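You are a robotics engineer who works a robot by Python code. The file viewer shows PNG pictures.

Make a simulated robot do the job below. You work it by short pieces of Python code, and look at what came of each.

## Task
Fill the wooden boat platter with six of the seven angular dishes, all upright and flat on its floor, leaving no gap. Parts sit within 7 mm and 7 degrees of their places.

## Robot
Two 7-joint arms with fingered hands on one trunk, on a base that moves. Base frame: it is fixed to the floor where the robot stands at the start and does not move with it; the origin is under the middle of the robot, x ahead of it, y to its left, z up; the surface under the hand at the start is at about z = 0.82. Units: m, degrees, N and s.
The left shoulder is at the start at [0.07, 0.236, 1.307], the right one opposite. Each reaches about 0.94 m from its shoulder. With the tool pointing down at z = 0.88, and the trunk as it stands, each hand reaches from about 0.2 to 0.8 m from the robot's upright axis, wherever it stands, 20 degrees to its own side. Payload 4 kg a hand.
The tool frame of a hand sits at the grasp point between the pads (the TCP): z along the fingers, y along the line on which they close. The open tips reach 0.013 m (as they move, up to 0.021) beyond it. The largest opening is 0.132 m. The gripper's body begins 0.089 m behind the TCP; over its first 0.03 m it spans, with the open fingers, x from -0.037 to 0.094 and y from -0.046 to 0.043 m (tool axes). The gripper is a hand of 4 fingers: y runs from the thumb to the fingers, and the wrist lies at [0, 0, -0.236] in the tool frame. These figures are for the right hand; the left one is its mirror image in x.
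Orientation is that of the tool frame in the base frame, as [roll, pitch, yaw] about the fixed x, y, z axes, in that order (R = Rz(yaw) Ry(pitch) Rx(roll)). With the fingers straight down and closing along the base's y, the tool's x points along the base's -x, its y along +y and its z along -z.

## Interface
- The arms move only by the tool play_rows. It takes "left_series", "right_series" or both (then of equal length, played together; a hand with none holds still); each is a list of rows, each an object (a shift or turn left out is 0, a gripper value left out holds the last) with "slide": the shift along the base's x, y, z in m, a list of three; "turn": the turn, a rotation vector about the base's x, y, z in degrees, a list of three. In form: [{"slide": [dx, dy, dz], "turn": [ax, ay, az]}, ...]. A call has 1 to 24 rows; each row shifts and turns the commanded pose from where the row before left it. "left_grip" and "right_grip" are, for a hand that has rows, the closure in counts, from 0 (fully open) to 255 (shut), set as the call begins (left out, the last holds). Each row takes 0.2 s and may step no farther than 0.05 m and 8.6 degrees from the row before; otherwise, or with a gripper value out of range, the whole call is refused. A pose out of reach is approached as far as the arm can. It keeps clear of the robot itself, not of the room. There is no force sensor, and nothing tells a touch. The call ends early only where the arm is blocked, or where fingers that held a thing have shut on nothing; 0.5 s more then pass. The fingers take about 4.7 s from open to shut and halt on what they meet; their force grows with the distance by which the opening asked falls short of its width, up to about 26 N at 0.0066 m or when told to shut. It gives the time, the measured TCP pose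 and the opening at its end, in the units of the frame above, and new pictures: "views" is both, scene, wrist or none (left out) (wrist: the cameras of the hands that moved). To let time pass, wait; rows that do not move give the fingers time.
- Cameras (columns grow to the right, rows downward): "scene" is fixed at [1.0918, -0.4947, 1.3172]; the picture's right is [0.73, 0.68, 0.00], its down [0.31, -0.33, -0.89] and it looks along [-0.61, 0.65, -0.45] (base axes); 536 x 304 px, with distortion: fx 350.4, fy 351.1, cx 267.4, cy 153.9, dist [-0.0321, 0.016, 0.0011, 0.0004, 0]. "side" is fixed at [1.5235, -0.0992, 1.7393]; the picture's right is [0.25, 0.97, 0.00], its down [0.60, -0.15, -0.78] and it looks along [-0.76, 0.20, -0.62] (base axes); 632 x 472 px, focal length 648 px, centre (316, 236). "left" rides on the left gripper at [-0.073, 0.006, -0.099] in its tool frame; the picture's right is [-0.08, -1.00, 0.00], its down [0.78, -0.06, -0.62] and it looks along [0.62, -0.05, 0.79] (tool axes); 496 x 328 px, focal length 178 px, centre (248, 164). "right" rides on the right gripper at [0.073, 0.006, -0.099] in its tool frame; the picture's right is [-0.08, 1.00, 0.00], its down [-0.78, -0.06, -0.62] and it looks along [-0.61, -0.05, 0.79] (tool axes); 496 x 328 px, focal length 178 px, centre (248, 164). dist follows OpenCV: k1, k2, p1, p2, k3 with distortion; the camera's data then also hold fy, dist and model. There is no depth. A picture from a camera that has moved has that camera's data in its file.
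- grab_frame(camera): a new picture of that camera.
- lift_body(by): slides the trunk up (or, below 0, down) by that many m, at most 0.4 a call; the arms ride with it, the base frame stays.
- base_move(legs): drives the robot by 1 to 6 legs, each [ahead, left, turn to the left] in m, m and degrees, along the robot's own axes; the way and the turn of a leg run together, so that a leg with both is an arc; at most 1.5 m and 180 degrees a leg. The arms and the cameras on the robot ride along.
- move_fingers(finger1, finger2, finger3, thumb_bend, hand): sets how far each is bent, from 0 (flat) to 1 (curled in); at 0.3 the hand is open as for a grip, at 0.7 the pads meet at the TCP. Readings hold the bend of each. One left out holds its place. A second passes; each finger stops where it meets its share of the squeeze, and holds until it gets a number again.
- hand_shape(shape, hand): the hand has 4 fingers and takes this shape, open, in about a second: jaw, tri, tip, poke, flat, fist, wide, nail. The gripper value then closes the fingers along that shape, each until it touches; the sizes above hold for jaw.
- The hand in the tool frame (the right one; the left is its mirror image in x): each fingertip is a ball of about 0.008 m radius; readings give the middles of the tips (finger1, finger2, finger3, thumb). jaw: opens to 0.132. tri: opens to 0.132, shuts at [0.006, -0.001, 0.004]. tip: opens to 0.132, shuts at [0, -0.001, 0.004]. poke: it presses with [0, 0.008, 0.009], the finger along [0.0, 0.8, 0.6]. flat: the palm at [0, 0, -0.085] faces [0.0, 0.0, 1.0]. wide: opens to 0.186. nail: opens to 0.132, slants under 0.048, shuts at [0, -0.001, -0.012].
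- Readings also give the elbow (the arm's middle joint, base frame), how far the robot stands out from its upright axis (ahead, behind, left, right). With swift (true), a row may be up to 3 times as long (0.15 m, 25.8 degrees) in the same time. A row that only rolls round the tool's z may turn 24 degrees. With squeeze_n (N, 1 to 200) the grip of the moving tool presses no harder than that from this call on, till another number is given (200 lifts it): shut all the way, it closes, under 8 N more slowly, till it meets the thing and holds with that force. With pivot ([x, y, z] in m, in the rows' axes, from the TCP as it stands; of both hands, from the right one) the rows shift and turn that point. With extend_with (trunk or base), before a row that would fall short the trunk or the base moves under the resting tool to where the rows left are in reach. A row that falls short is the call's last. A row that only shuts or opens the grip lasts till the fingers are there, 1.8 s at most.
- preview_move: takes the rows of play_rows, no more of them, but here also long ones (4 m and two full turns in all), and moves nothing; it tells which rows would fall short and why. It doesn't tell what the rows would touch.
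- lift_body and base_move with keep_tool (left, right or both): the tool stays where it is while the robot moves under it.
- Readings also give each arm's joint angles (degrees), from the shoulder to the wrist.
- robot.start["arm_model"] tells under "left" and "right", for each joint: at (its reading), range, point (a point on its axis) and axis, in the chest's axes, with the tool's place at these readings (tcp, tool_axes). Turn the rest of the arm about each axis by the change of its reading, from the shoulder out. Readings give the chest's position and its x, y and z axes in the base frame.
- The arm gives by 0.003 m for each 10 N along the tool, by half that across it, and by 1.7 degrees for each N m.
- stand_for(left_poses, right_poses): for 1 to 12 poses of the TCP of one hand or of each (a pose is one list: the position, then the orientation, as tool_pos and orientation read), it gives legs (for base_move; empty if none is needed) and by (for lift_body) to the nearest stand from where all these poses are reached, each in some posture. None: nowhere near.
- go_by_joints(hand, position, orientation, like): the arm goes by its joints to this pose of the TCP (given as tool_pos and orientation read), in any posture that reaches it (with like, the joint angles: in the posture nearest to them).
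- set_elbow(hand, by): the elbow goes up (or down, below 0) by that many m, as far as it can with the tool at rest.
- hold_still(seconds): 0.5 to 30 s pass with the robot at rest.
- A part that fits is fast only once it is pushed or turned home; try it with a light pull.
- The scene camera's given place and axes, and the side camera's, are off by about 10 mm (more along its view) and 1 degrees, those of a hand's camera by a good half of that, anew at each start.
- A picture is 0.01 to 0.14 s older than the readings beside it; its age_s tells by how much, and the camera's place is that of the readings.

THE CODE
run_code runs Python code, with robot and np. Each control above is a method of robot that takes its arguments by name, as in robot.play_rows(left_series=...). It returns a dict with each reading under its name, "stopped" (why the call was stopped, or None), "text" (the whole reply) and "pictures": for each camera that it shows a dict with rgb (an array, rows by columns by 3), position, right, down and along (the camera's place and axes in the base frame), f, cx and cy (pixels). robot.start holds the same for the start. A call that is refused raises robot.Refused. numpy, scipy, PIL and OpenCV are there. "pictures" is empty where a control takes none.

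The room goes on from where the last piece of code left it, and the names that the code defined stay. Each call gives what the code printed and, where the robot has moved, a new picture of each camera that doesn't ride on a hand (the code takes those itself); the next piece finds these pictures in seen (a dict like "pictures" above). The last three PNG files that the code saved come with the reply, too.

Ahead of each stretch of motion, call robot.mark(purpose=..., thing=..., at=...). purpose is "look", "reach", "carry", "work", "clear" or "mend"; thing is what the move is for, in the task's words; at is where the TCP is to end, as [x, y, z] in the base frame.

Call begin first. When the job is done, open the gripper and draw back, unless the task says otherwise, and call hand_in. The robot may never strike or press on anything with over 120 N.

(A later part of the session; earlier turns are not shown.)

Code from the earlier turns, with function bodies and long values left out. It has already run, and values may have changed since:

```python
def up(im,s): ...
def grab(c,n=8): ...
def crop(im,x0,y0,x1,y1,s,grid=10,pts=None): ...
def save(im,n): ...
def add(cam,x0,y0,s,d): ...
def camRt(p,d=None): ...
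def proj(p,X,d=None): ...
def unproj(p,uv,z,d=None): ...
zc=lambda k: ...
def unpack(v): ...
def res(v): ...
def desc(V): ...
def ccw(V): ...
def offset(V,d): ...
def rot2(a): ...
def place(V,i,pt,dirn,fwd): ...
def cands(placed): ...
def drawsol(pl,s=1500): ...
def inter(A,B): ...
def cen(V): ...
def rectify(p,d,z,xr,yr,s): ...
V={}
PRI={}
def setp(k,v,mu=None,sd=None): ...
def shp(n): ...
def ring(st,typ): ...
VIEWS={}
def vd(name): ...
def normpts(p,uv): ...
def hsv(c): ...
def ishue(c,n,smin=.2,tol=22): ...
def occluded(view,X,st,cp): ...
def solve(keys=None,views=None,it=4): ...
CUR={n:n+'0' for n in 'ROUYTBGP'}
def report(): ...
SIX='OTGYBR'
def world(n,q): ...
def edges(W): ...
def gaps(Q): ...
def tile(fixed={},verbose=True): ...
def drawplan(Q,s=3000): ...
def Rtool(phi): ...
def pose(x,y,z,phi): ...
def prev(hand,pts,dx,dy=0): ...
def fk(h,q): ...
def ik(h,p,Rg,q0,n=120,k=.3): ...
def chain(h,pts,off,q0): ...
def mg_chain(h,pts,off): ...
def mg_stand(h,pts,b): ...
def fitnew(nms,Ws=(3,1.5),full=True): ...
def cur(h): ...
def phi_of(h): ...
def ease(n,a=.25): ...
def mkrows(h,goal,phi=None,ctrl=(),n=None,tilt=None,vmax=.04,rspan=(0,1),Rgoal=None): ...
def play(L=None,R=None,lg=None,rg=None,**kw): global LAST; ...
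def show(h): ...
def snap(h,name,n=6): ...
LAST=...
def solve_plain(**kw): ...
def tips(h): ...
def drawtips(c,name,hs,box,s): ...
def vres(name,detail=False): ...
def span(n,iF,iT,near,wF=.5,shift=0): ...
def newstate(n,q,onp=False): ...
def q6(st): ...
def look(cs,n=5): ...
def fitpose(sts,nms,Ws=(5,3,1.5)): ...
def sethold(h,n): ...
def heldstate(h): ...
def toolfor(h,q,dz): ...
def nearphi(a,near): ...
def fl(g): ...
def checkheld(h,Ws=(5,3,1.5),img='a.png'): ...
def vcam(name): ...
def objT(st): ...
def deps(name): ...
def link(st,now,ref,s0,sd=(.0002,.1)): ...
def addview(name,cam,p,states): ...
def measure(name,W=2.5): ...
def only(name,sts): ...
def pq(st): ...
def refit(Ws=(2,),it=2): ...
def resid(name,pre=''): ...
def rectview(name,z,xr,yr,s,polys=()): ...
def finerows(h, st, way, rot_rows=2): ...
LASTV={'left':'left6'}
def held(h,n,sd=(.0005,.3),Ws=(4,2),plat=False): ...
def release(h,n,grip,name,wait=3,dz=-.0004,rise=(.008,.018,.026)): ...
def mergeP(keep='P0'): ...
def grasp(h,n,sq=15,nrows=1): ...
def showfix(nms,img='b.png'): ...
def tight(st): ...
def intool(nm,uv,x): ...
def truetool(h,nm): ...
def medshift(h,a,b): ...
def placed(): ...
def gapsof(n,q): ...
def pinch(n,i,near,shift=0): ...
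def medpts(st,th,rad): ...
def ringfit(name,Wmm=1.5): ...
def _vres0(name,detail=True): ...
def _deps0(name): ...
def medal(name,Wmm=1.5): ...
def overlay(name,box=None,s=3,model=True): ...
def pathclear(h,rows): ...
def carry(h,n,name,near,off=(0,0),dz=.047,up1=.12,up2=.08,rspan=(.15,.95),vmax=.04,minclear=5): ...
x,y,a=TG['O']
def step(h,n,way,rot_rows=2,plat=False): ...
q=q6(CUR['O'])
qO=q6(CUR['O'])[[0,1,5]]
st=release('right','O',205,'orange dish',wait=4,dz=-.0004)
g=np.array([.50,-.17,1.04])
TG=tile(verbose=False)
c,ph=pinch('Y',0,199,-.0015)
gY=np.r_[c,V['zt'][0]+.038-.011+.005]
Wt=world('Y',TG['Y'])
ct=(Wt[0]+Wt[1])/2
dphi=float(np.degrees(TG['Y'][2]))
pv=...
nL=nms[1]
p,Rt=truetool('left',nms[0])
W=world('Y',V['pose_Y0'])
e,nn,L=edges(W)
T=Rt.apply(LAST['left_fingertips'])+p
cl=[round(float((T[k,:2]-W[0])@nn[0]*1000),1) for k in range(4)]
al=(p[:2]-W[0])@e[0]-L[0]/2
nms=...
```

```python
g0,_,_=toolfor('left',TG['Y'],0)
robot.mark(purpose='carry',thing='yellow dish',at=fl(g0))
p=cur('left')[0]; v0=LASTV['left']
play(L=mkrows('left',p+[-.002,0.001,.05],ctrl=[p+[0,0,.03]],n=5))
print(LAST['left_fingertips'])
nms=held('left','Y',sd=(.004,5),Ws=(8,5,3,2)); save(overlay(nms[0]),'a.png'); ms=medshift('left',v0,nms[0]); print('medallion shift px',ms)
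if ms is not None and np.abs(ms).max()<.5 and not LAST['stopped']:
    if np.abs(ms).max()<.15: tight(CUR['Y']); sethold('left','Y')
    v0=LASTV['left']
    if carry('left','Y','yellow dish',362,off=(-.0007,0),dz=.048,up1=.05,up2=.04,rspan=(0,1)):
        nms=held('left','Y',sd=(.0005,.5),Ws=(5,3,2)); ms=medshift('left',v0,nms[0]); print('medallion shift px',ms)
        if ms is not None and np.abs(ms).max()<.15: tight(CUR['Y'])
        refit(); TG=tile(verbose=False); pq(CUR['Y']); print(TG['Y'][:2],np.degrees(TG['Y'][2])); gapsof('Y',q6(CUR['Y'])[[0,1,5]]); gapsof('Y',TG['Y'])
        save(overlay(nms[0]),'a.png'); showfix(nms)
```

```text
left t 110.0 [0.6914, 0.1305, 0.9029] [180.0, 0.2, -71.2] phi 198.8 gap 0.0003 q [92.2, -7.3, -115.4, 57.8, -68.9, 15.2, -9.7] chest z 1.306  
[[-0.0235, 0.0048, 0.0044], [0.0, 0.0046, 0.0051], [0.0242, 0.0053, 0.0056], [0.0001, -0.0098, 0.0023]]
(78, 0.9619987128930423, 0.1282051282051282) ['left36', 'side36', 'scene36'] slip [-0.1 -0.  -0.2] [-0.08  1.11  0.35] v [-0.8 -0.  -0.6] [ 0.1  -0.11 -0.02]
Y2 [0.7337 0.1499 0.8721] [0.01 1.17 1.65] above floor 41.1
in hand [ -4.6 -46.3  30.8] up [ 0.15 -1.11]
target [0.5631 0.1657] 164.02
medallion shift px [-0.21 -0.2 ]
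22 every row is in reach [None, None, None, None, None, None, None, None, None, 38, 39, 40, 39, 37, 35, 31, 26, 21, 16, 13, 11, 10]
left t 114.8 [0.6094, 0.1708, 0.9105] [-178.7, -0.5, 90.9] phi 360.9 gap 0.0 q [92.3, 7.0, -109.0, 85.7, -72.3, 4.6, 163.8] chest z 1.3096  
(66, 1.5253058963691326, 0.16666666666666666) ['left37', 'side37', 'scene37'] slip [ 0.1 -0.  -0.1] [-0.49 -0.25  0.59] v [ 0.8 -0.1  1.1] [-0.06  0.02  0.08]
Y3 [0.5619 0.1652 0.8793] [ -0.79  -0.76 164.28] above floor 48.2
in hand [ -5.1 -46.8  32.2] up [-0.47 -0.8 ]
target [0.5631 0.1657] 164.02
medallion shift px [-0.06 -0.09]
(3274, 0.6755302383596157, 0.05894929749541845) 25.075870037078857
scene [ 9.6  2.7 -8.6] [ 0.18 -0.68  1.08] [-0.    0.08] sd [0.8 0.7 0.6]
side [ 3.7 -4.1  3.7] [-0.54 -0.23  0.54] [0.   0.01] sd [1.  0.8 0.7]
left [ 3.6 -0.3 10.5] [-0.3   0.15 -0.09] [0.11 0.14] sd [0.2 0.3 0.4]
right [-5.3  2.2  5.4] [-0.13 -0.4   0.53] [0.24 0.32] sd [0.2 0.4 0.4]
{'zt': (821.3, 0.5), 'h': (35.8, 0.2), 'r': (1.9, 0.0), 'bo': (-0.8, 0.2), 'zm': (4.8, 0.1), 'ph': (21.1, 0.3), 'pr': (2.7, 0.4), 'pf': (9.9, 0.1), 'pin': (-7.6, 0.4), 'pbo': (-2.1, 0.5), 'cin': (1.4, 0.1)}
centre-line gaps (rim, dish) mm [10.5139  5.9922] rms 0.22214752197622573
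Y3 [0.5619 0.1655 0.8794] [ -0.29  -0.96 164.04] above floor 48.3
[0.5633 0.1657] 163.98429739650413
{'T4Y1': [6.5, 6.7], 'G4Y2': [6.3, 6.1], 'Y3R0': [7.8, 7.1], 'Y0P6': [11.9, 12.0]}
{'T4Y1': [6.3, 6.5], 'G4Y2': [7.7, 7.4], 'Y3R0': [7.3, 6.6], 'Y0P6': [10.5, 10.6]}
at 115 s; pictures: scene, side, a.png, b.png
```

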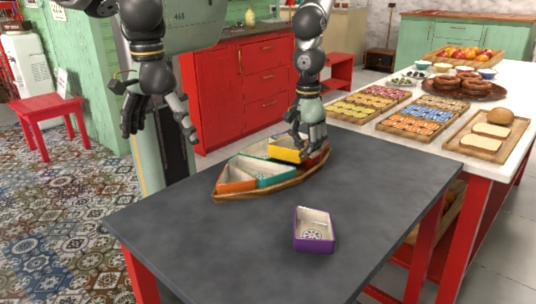

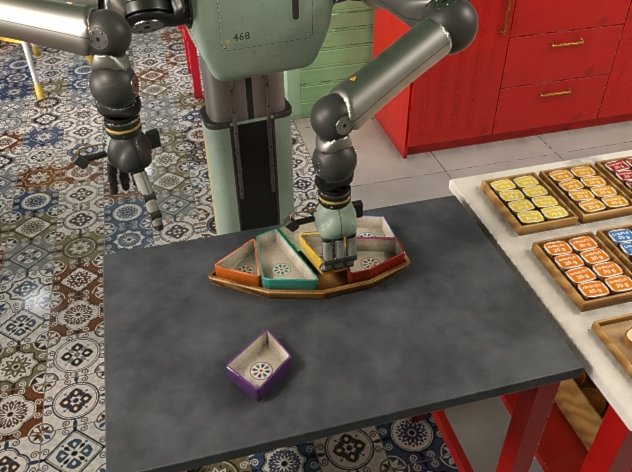

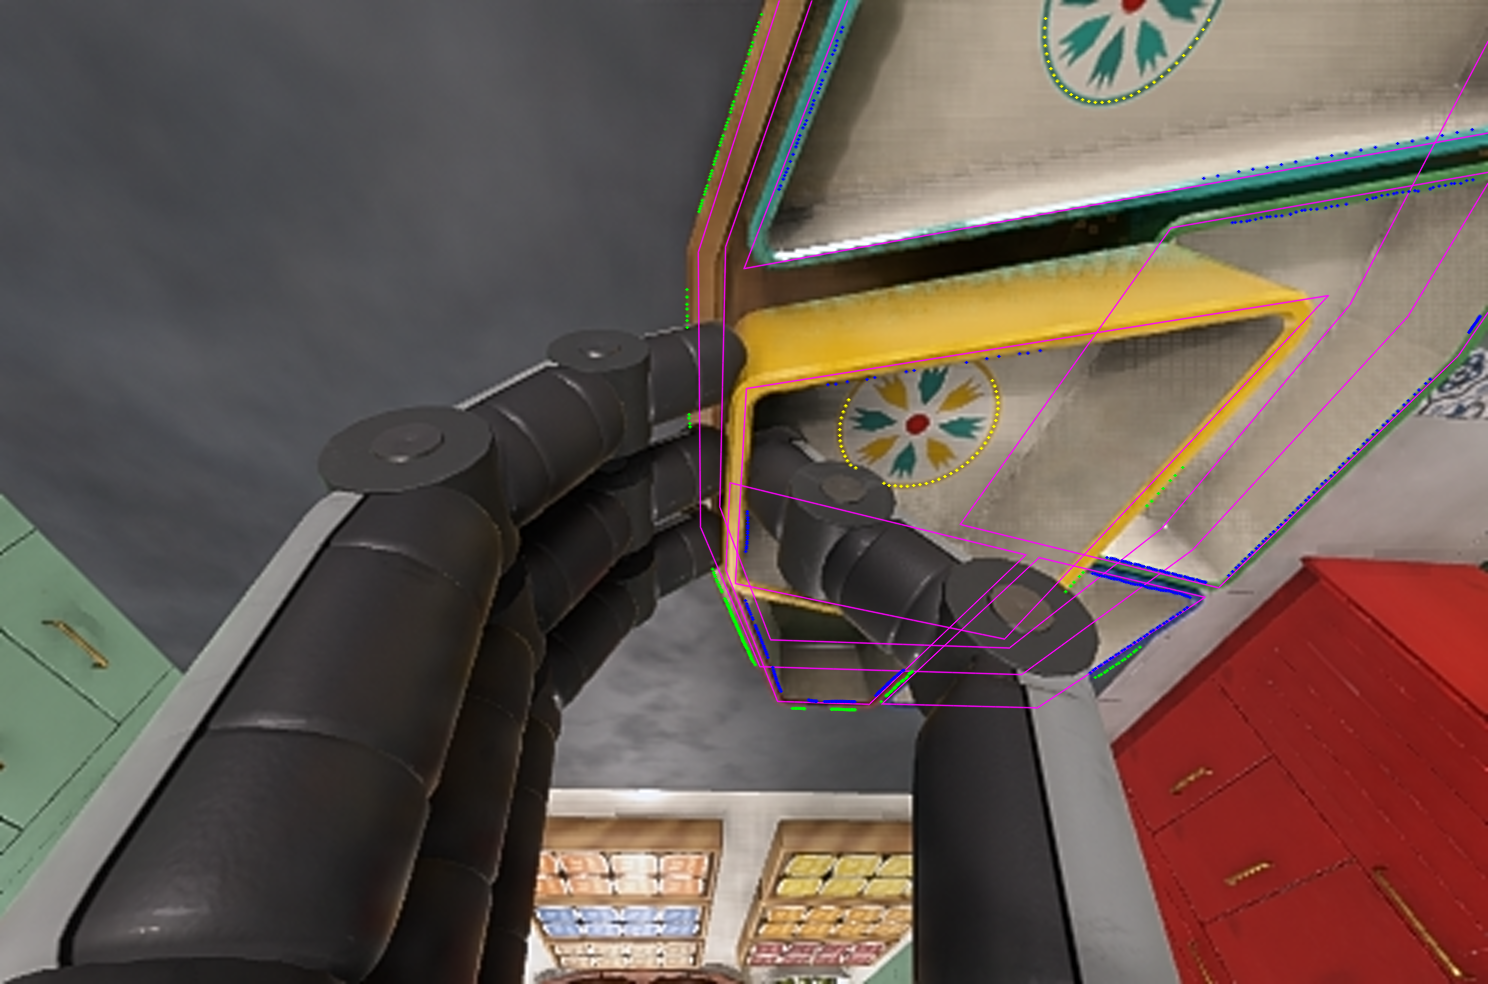

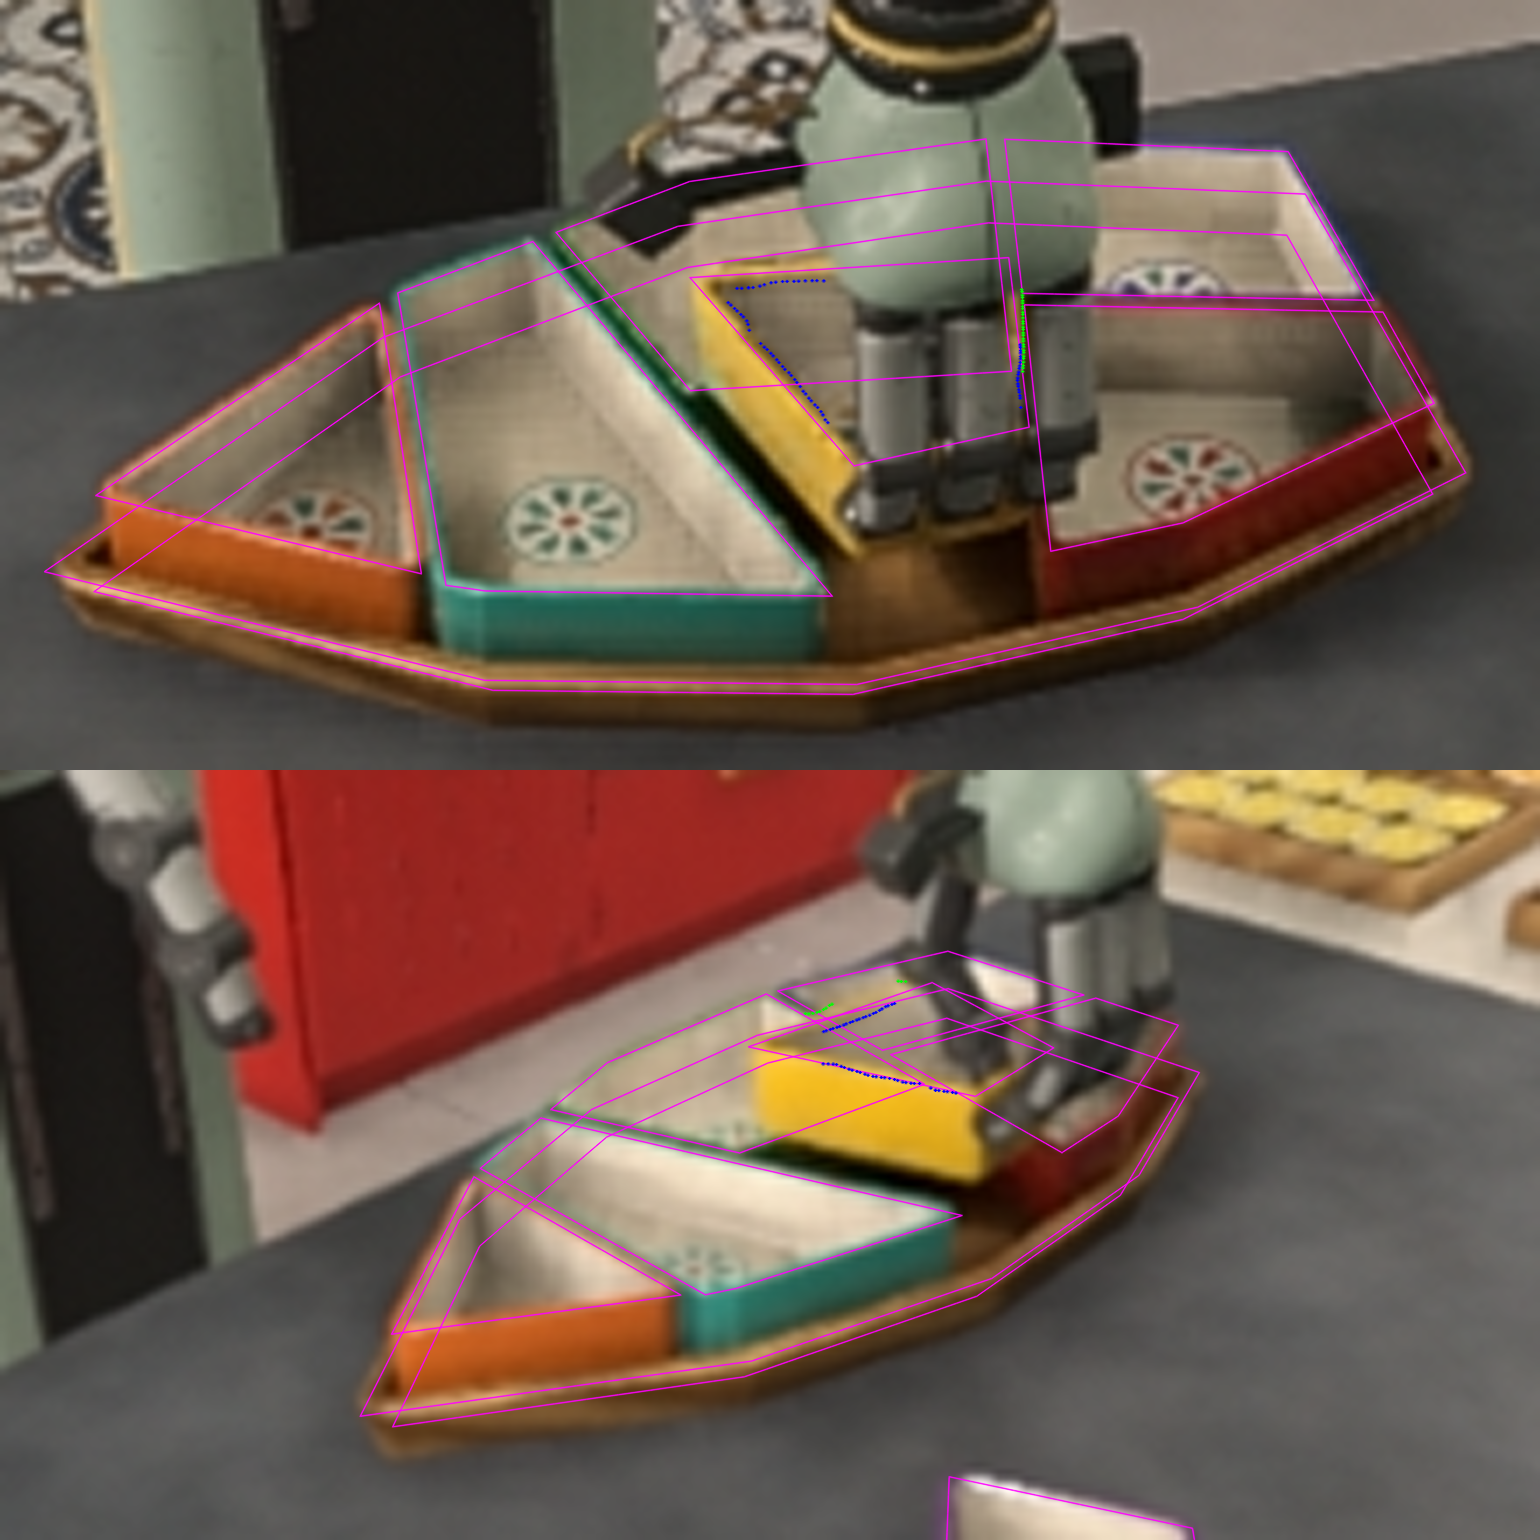

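```python
PRI['pose_Y2']=(np.zeros(6),np.r_[[.0001]*3,[np.radians(.08)]*3]); print(solve(it=2)); pq('Y3')
x,y,a=TG['Y']; x-=.0008; y+=.0002
gapsof('Y',[x,y,a])
nms=step('left','Y',([(x,y,.046),(x,y,.044),(x,y,.042)],a))
```

```text
(3274, 0.6837226175091707, 0.05986560781918143)
Y3 [0.5618 0.1656 0.8794] [ -0.24  -1.39 164.06] above floor 48.2
{'T4Y1': [6.7, 6.9], 'G4Y2': [6.9, 6.6], 'Y3R0': [7.3, 6.6], 'Y0P6': [11.4, 11.5]}
left t 115.9 [0.6084, 0.171, 0.9043] [-179.8, 0.4, 91.0] phi 361.0 gap 0.0 q [91.7, 8.3, -109.0, 87.4, -70.9, 2.6, 164.2] chest z 1.3096  
(66, 1.3495193644798262, 0.15151515151515152) ['left38', 'side38', 'scene38'] slip [-0.   0.  -0.1] [-0.14  0.04  0.04] v [ 0.5 -0.7  0.7] [-0.12 -0.12  0.09]
Y4 [0.5616 0.1654 0.8729] [  0.1    0.08 164.08] above floor 41.7
in hand [ -4.6 -46.8  31.6] up [-0.28 -0.25]
target [0.5633 0.1657] 163.98
medallion shift px [0.01 0.02]
{'T4Y1': [6.4, 6.8], 'G4Y2': [6.0, 5.8], 'Y3R0': [8.0, 7.2], 'Y0P6': [12.4, 12.4]}
at 116 s; pictures: scene, side, a.png, b.png
```

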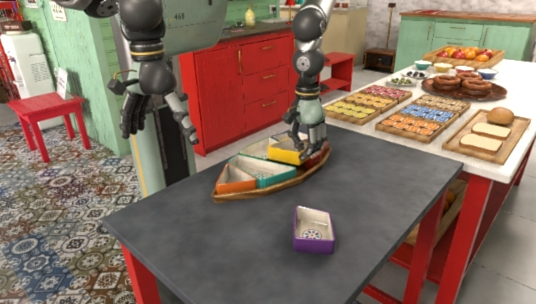

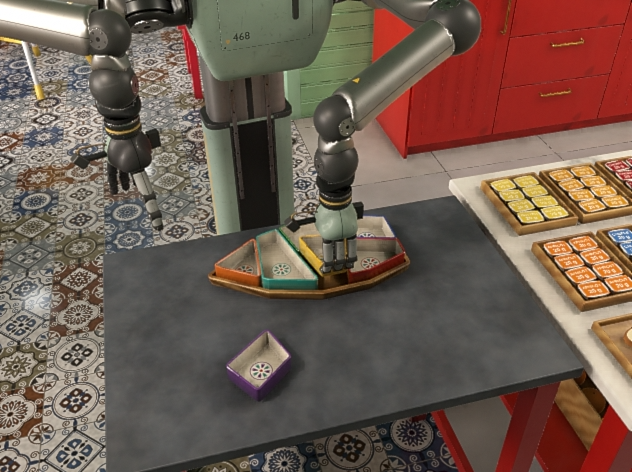

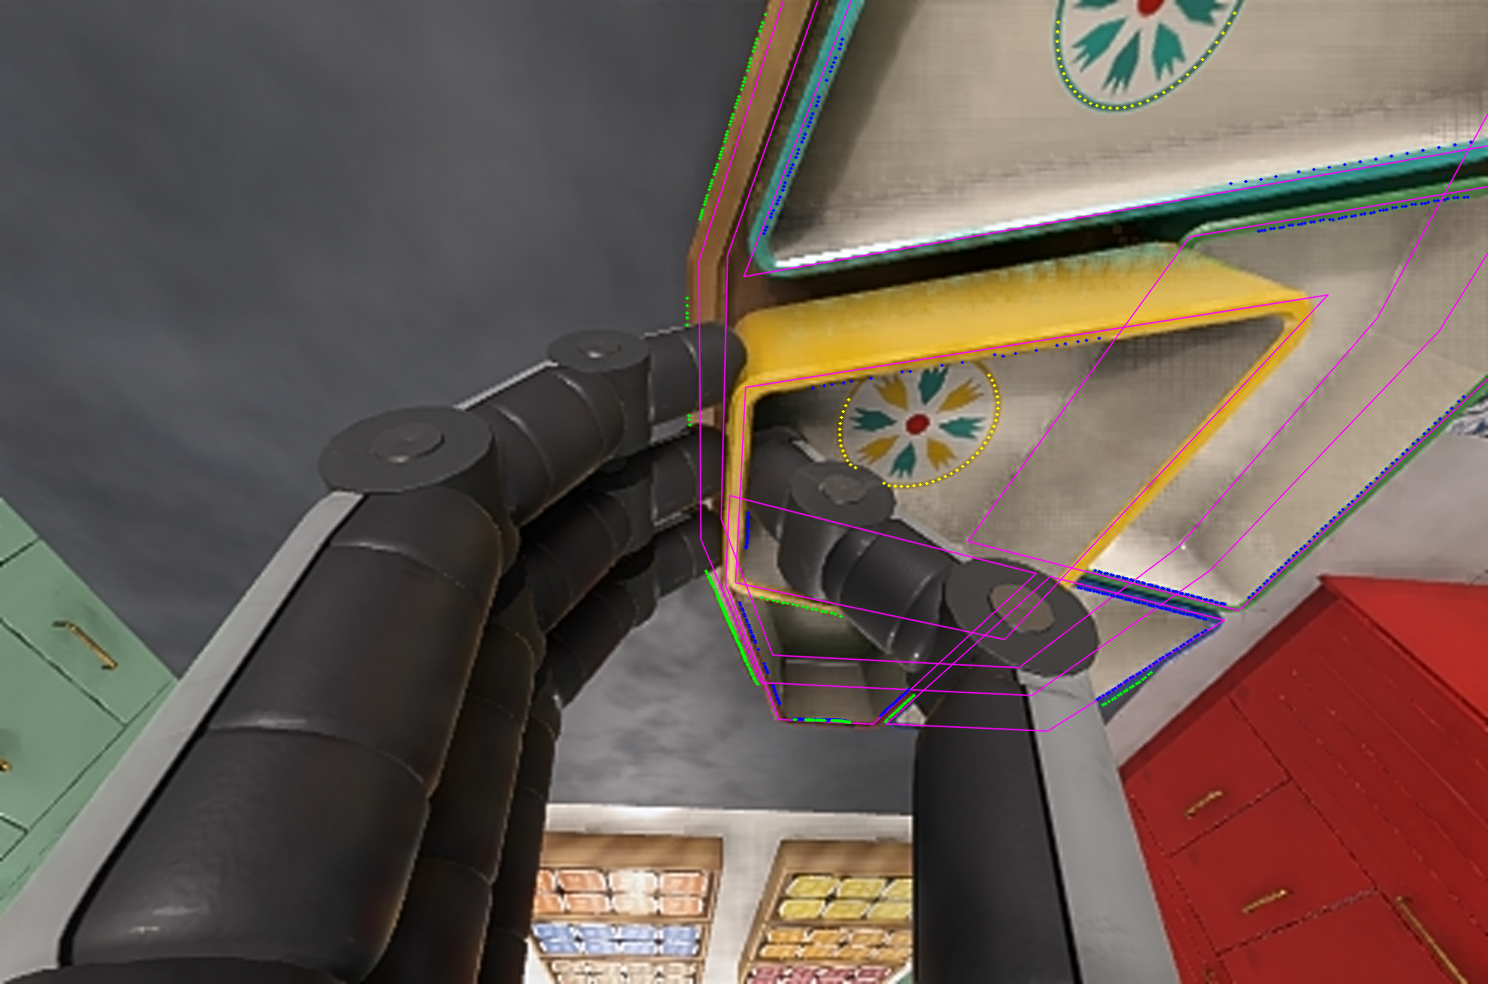

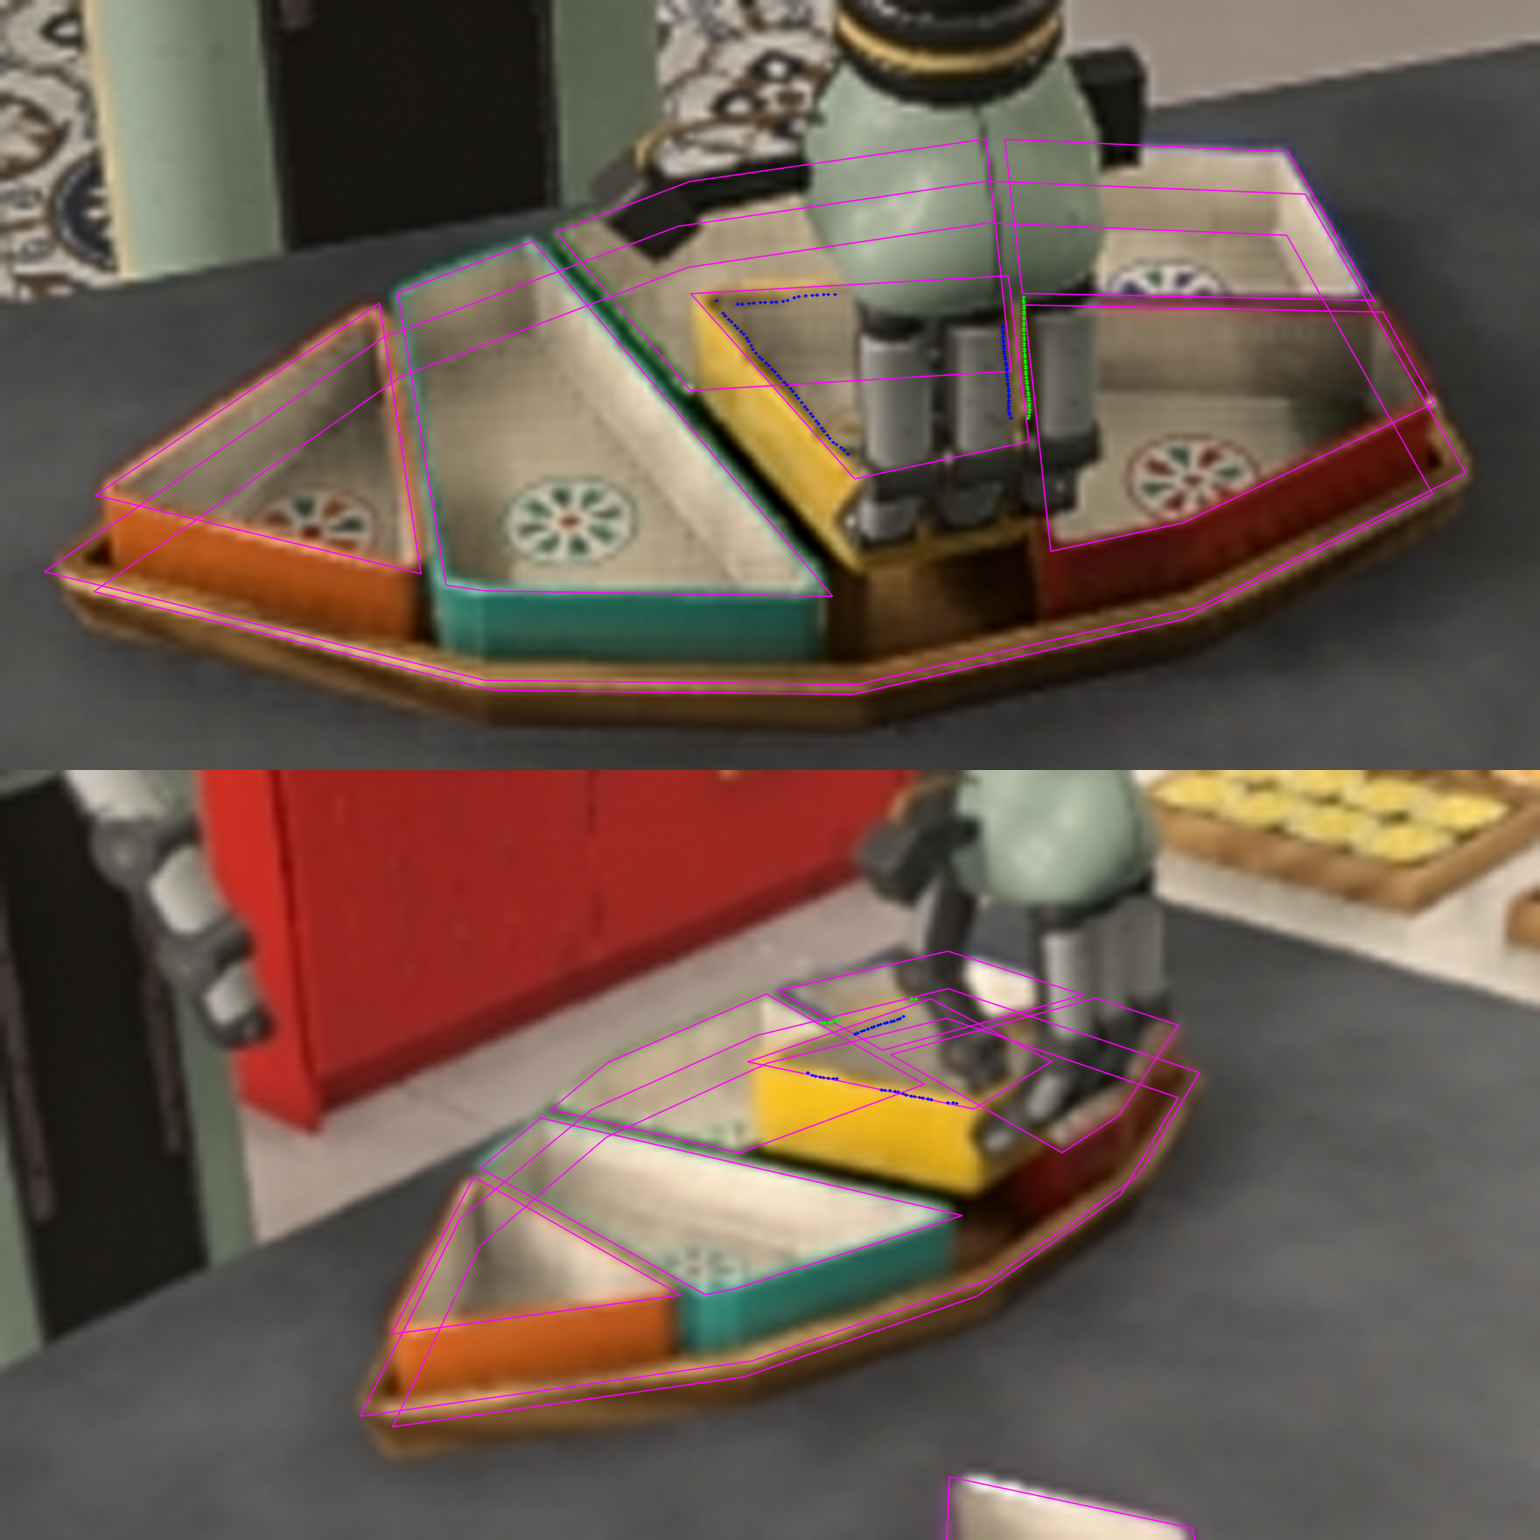

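```python
nms=step('left','Y',([(x+.0003,y,.0395),(x+.0003,y,.034),(x+.0003,y,.026),(x+.0003,y,.019),(x+.0003,y,.015)],a),rot_rows=1)
q=q6(CUR['Y'])
if np.hypot(q[0]-x,q[1]-y)<.003 and np.abs(np.degrees(q[3:5])).max()<1 and q[2]<.8485 and not LAST['stopped']:
    nms=step('left','Y',([(x,y,.012),(x,y,.007),(x+.0002,y,.003),(x+.0004,y,-.0002)],a),rot_rows=1,plat=True)
```

```text
left t 117.9 [0.6101, 0.1717, 0.8782] [-179.9, 0.4, 91.0] phi 361.0 gap 0.0 q [88.9, 7.5, -110.3, 84.7, -69.0, 0.9, 162.5] chest z 1.3096  
(64, 1.3508595082166561, 0.140625) ['left39', 'side39', 'scene39'] slip [-0.  -0.   0.1] [0.08 0.07 0.06] v [ 0.8  0.7 -0.7] [-0.03 -0.04 -0.05]
Y5 [0.5639 0.1662 0.8468] [  0.3    0.16 164.21] above floor 15.6
in hand [ -4.5 -46.3  31.5] up [-0.06 -0.17]
target [0.5633 0.1657] 163.98
medallion shift px [0.08 0.06]
{'T4Y1': [6.4, 7.0], 'G4Y2': [8.0, 8.0], 'Y3R0': [6.8, 5.9], 'Y0P6': [10.1, 10.0]}
left t 118.9 [0.6105, 0.1722, 0.8622] [180.0, -0.3, 90.4] phi 360.4 gap 0.0 q [88.3, 6.1, -112.7, 83.2, -67.3, 0.8, 162.1] chest z 1.3096  
(80, 1.2090969965132479, 0.075) ['left40', 'side40', 'scene40'] slip [-0.3 -0.   0.3] [ 0.25 -0.01  0.04] v [-0.   0.9 -0.2] [0.19 0.12 0.08]
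Y6 [0.5637 0.167  0.8316] [  0.06   0.09 163.8 ] above floor 0.4
in hand [ -5.1 -46.8  30.6] up [ 0.39 -0.07]
platter [ 0.77 -1.22 -0.43]
target [0.5633 0.1657] 163.98
medallion shift px [0.44 0.18]
{'T4Y1': [7.6, 7.6], 'G4Y2': [8.0, 7.5], 'Y3R0': [5.8, 5.4], 'Y0P6': [10.9, 10.8]}
at 119 s; pictures: scene, side, a.png, b.png
```

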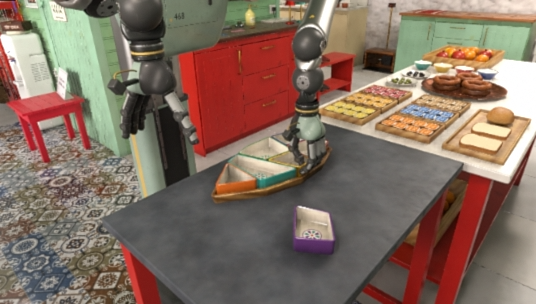

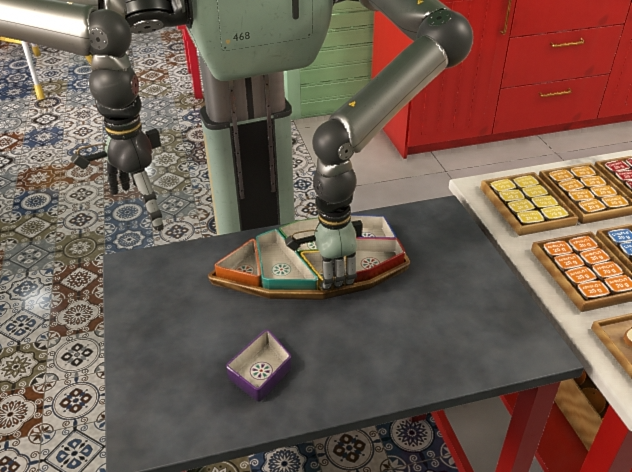

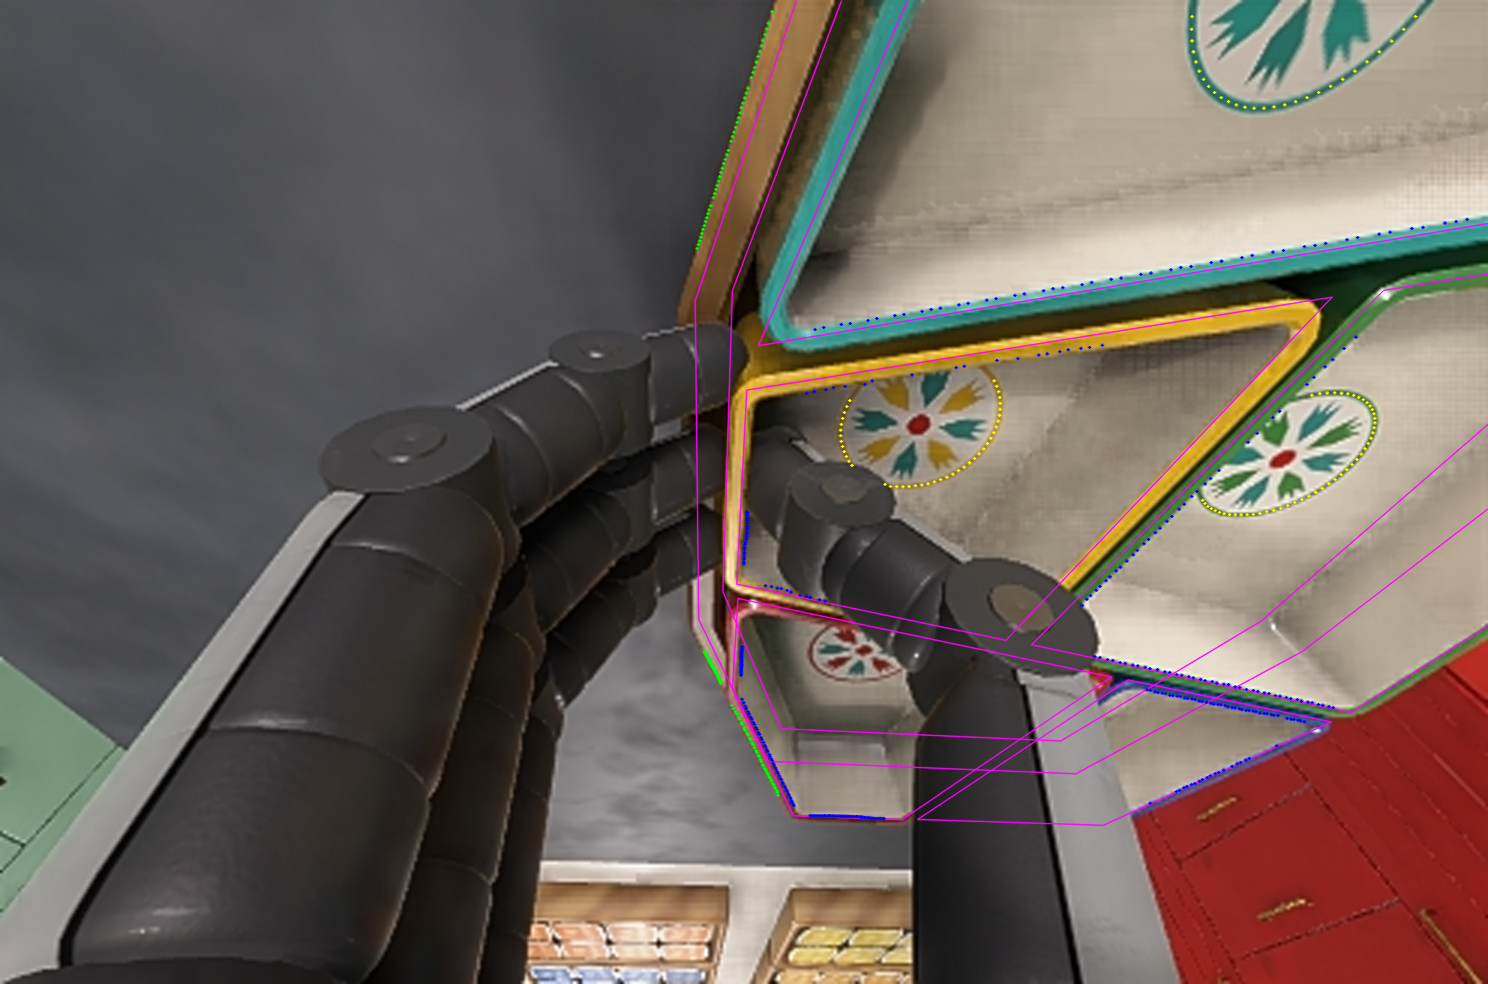

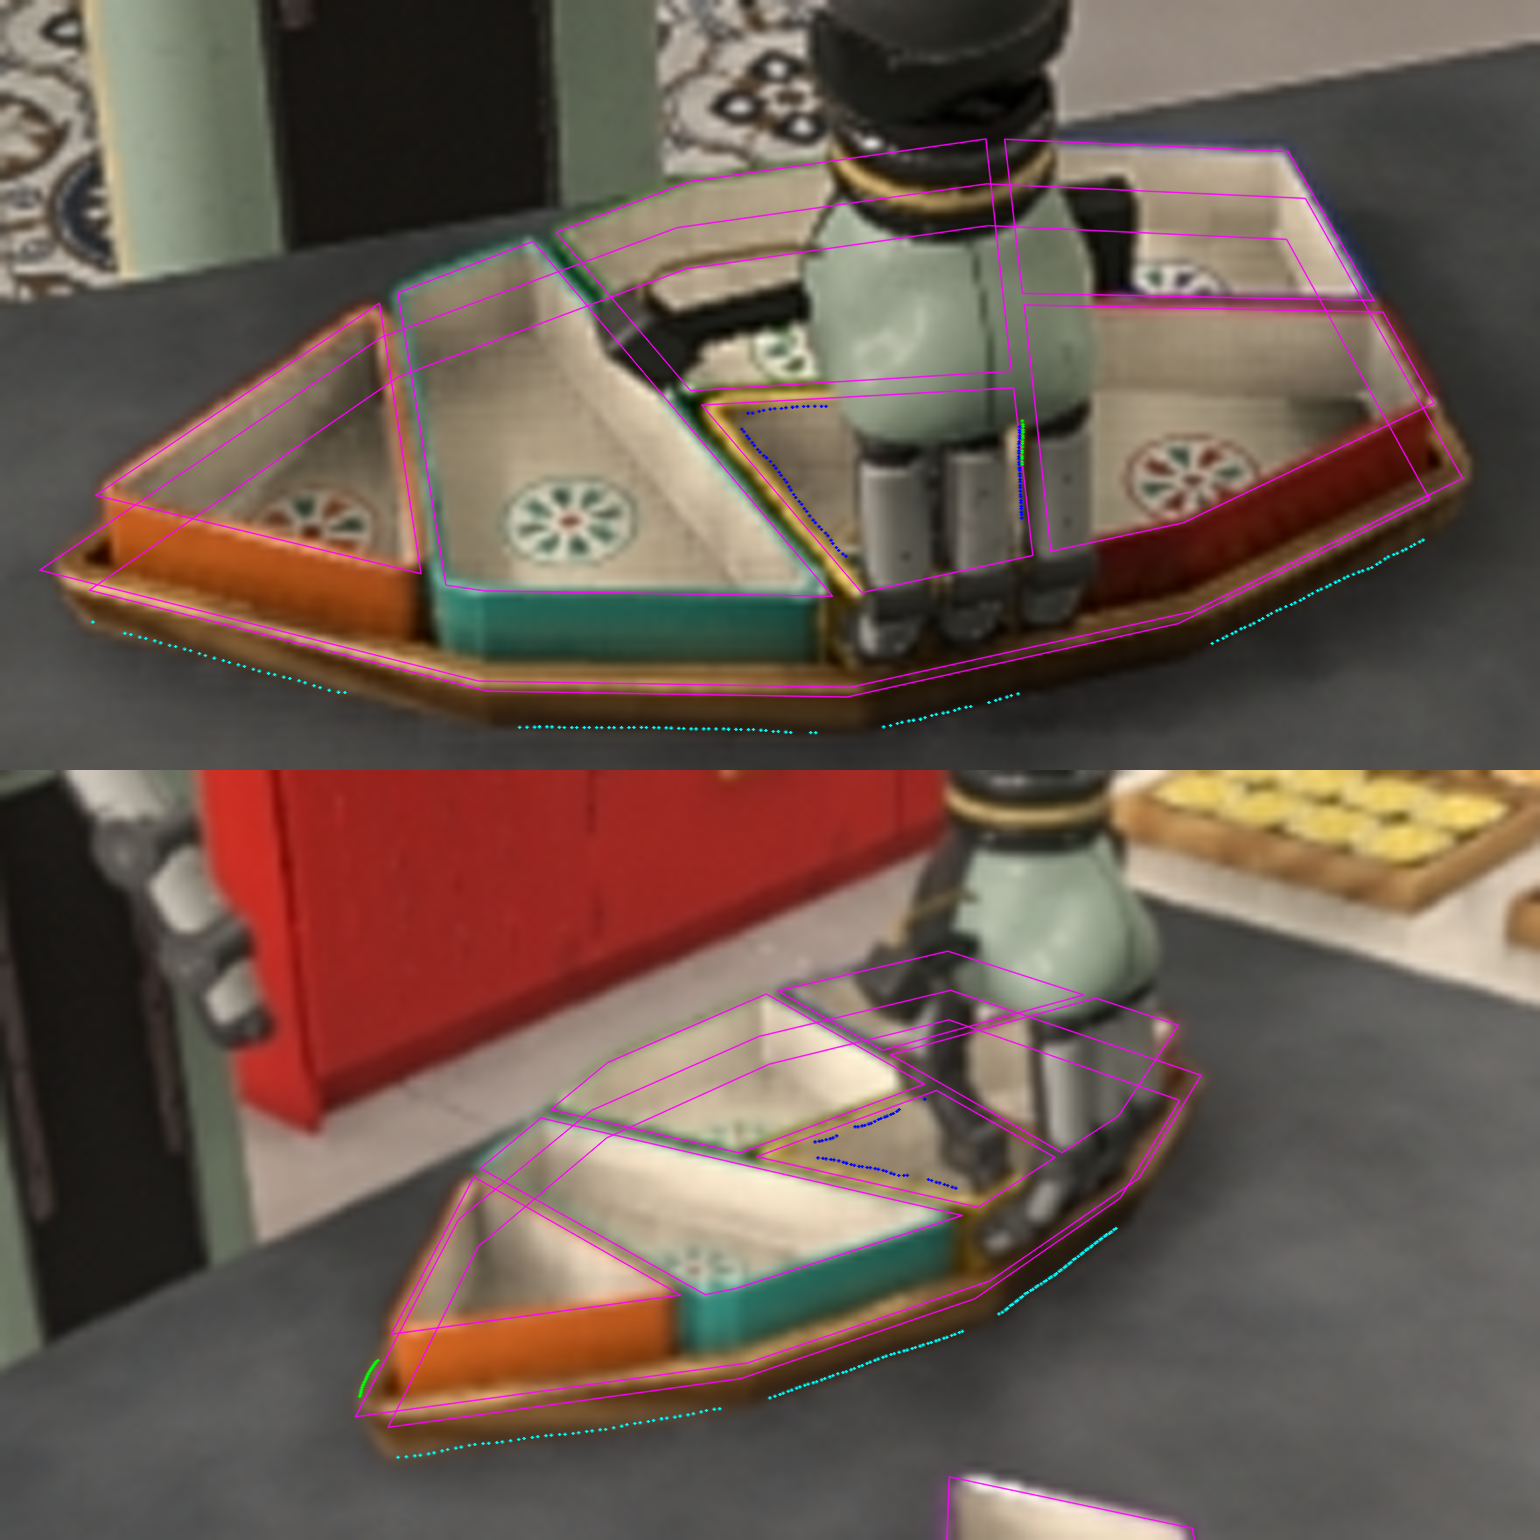

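```python
mergeP()
st=release('left','Y',205,'yellow dish',wait=4,dz=-.0003)
p=cur('left')[0]; g=np.array([.46,.38,1.06])
robot.mark(purpose='clear',thing='yellow dish',at=fl(g))
rows=mkrows('left',g,270,ctrl=[p+[0,.02,.08]],n=17)
pv=robot.preview_move(left_series=rows); print(pv['text'].split('\n')[0])
play(L=rows,lg=0)
prev_=dict(CUR)
sts=[newstate(n,q6(CUR[n])) for n in SIX]+[newstate(n,V['pose_'+CUR[n]].copy()) for n in 'UP']
nms=look(['left','right','side','scene'])
fitpose(sts,nms,(4,2))
for n in SIX:
    q=q6(CUR[n]); print(n,'off place mm',((q[:2]-TG[n][:2])*1000).round(1),'deg %.1f'%((np.degrees(q[5]-TG[n][2])+180)%360-180),'height %.1f'%((q[2]-V['zt'][0]-V['pf'][0])*1000),'tilt',np.degrees(q[3:5]).round(1))
save(np.vstack([crop(VIEWS[nms[2]]['p']['rgb'],200,195,420,305,7,0),crop(VIEWS[nms[3]]['p']['rgb'],160,105,380,215,7,0)]),'a.png')
save(up(VIEWS[nms[0]]['p']['rgb'],3),'b.png')
print(LAST['left_finger_gap'],LAST['right_finger_gap'])
```

```text
left t 121.8 [0.6083, 0.1707, 0.9137] [180.0, -0.3, 90.4] phi 360.4 gap 0.0267 q [92.6, 7.9, -108.5, 87.9, -72.1, 3.1, 164.5] chest z 1.3096  
every row is in reach
left t 126.3 [0.4608, 0.381, 1.0598] [-179.9, 0.0, 0.1] phi 270.1 gap 0.132 q [124.3, 50.0, -116.4, 136.5, -75.1, 15.2, 77.7] chest z 1.3077  
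(248, 0.9371397093793868, 0.056451612903225805) {'left41': (31, 31, ['R6', 'Y8', 'B5', 'G5']), 'right41': (21, 21, ['O8', 'T6']), 'side41': (34, 34, ['R6', 'U1', 'Y8', 'T6', 'G5']), 'scene41': (26, 26, ['U1'])}
O8 [0.5104 0.0004 0.832 ] [ -0.3   -0.87 180.28] sd [0.33 0.32 0.29] [0.43 0.32 0.3 ]
T6 [0.5226 0.0762 0.8315] [  0.68  -0.23 172.11] sd [0.32 0.22 0.28] [0.33 0.17 0.26]
G5 [0.4566 0.1723 0.831 ] [ 0.07  1.02 69.96] sd [0.29 0.23 0.32] [0.34 0.27 0.18]
Y8 [0.5637 0.1664 0.8325] [  2.84   1.62 163.62] sd [0.32 0.24 0.26] [0.36 0.34 0.56]
B5 [0.4667 0.2899 0.8313] [ 0.3   0.03 14.78] sd [0.35 0.24 0.34] [0.38 0.37 0.25]
R6 [0.5496 0.2703 0.8316] [-0.38  0.23 40.11] sd [0.32 0.2  0.25] [0.2  0.23 0.21]
U1 [ 0.7648 -0.0045] [0.14] sd [0.16 0.14] [0.22]
P1 [0.5064 0.1702] [-0.12] sd [0.27 0.33] [0.13]
left41 [-0.8  0.7 -1.4] [-0.13 -0.06  0.04]
right41 [-0.6  0.3  0.7] [ 0.22 -0.05 -0.04]
O off place mm [-0.7 -1.2] deg 1.3 height 0.8 tilt [-0.3 -0.9]
T off place mm [-0.3 -0.6] deg -0.5 height 0.3 tilt [ 0.7 -0.2]
G off place mm [-1.1  1.1] deg -0.1 height -0.2 tilt [0.1 1. ]
Y off place mm [0.4 0.8] deg -0.4 height 1.3 tilt [2.8 1.6]
B off place mm [0.6 1.1] deg -0.3 height 0.1 tilt [0.3 0. ]
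R off place mm [0.7 0.5] deg -0.2 height 0.4 tilt [-0.4  0.2]
0.132 0.1321
at 126 s; pictures: scene, side, a.png, b.png
```

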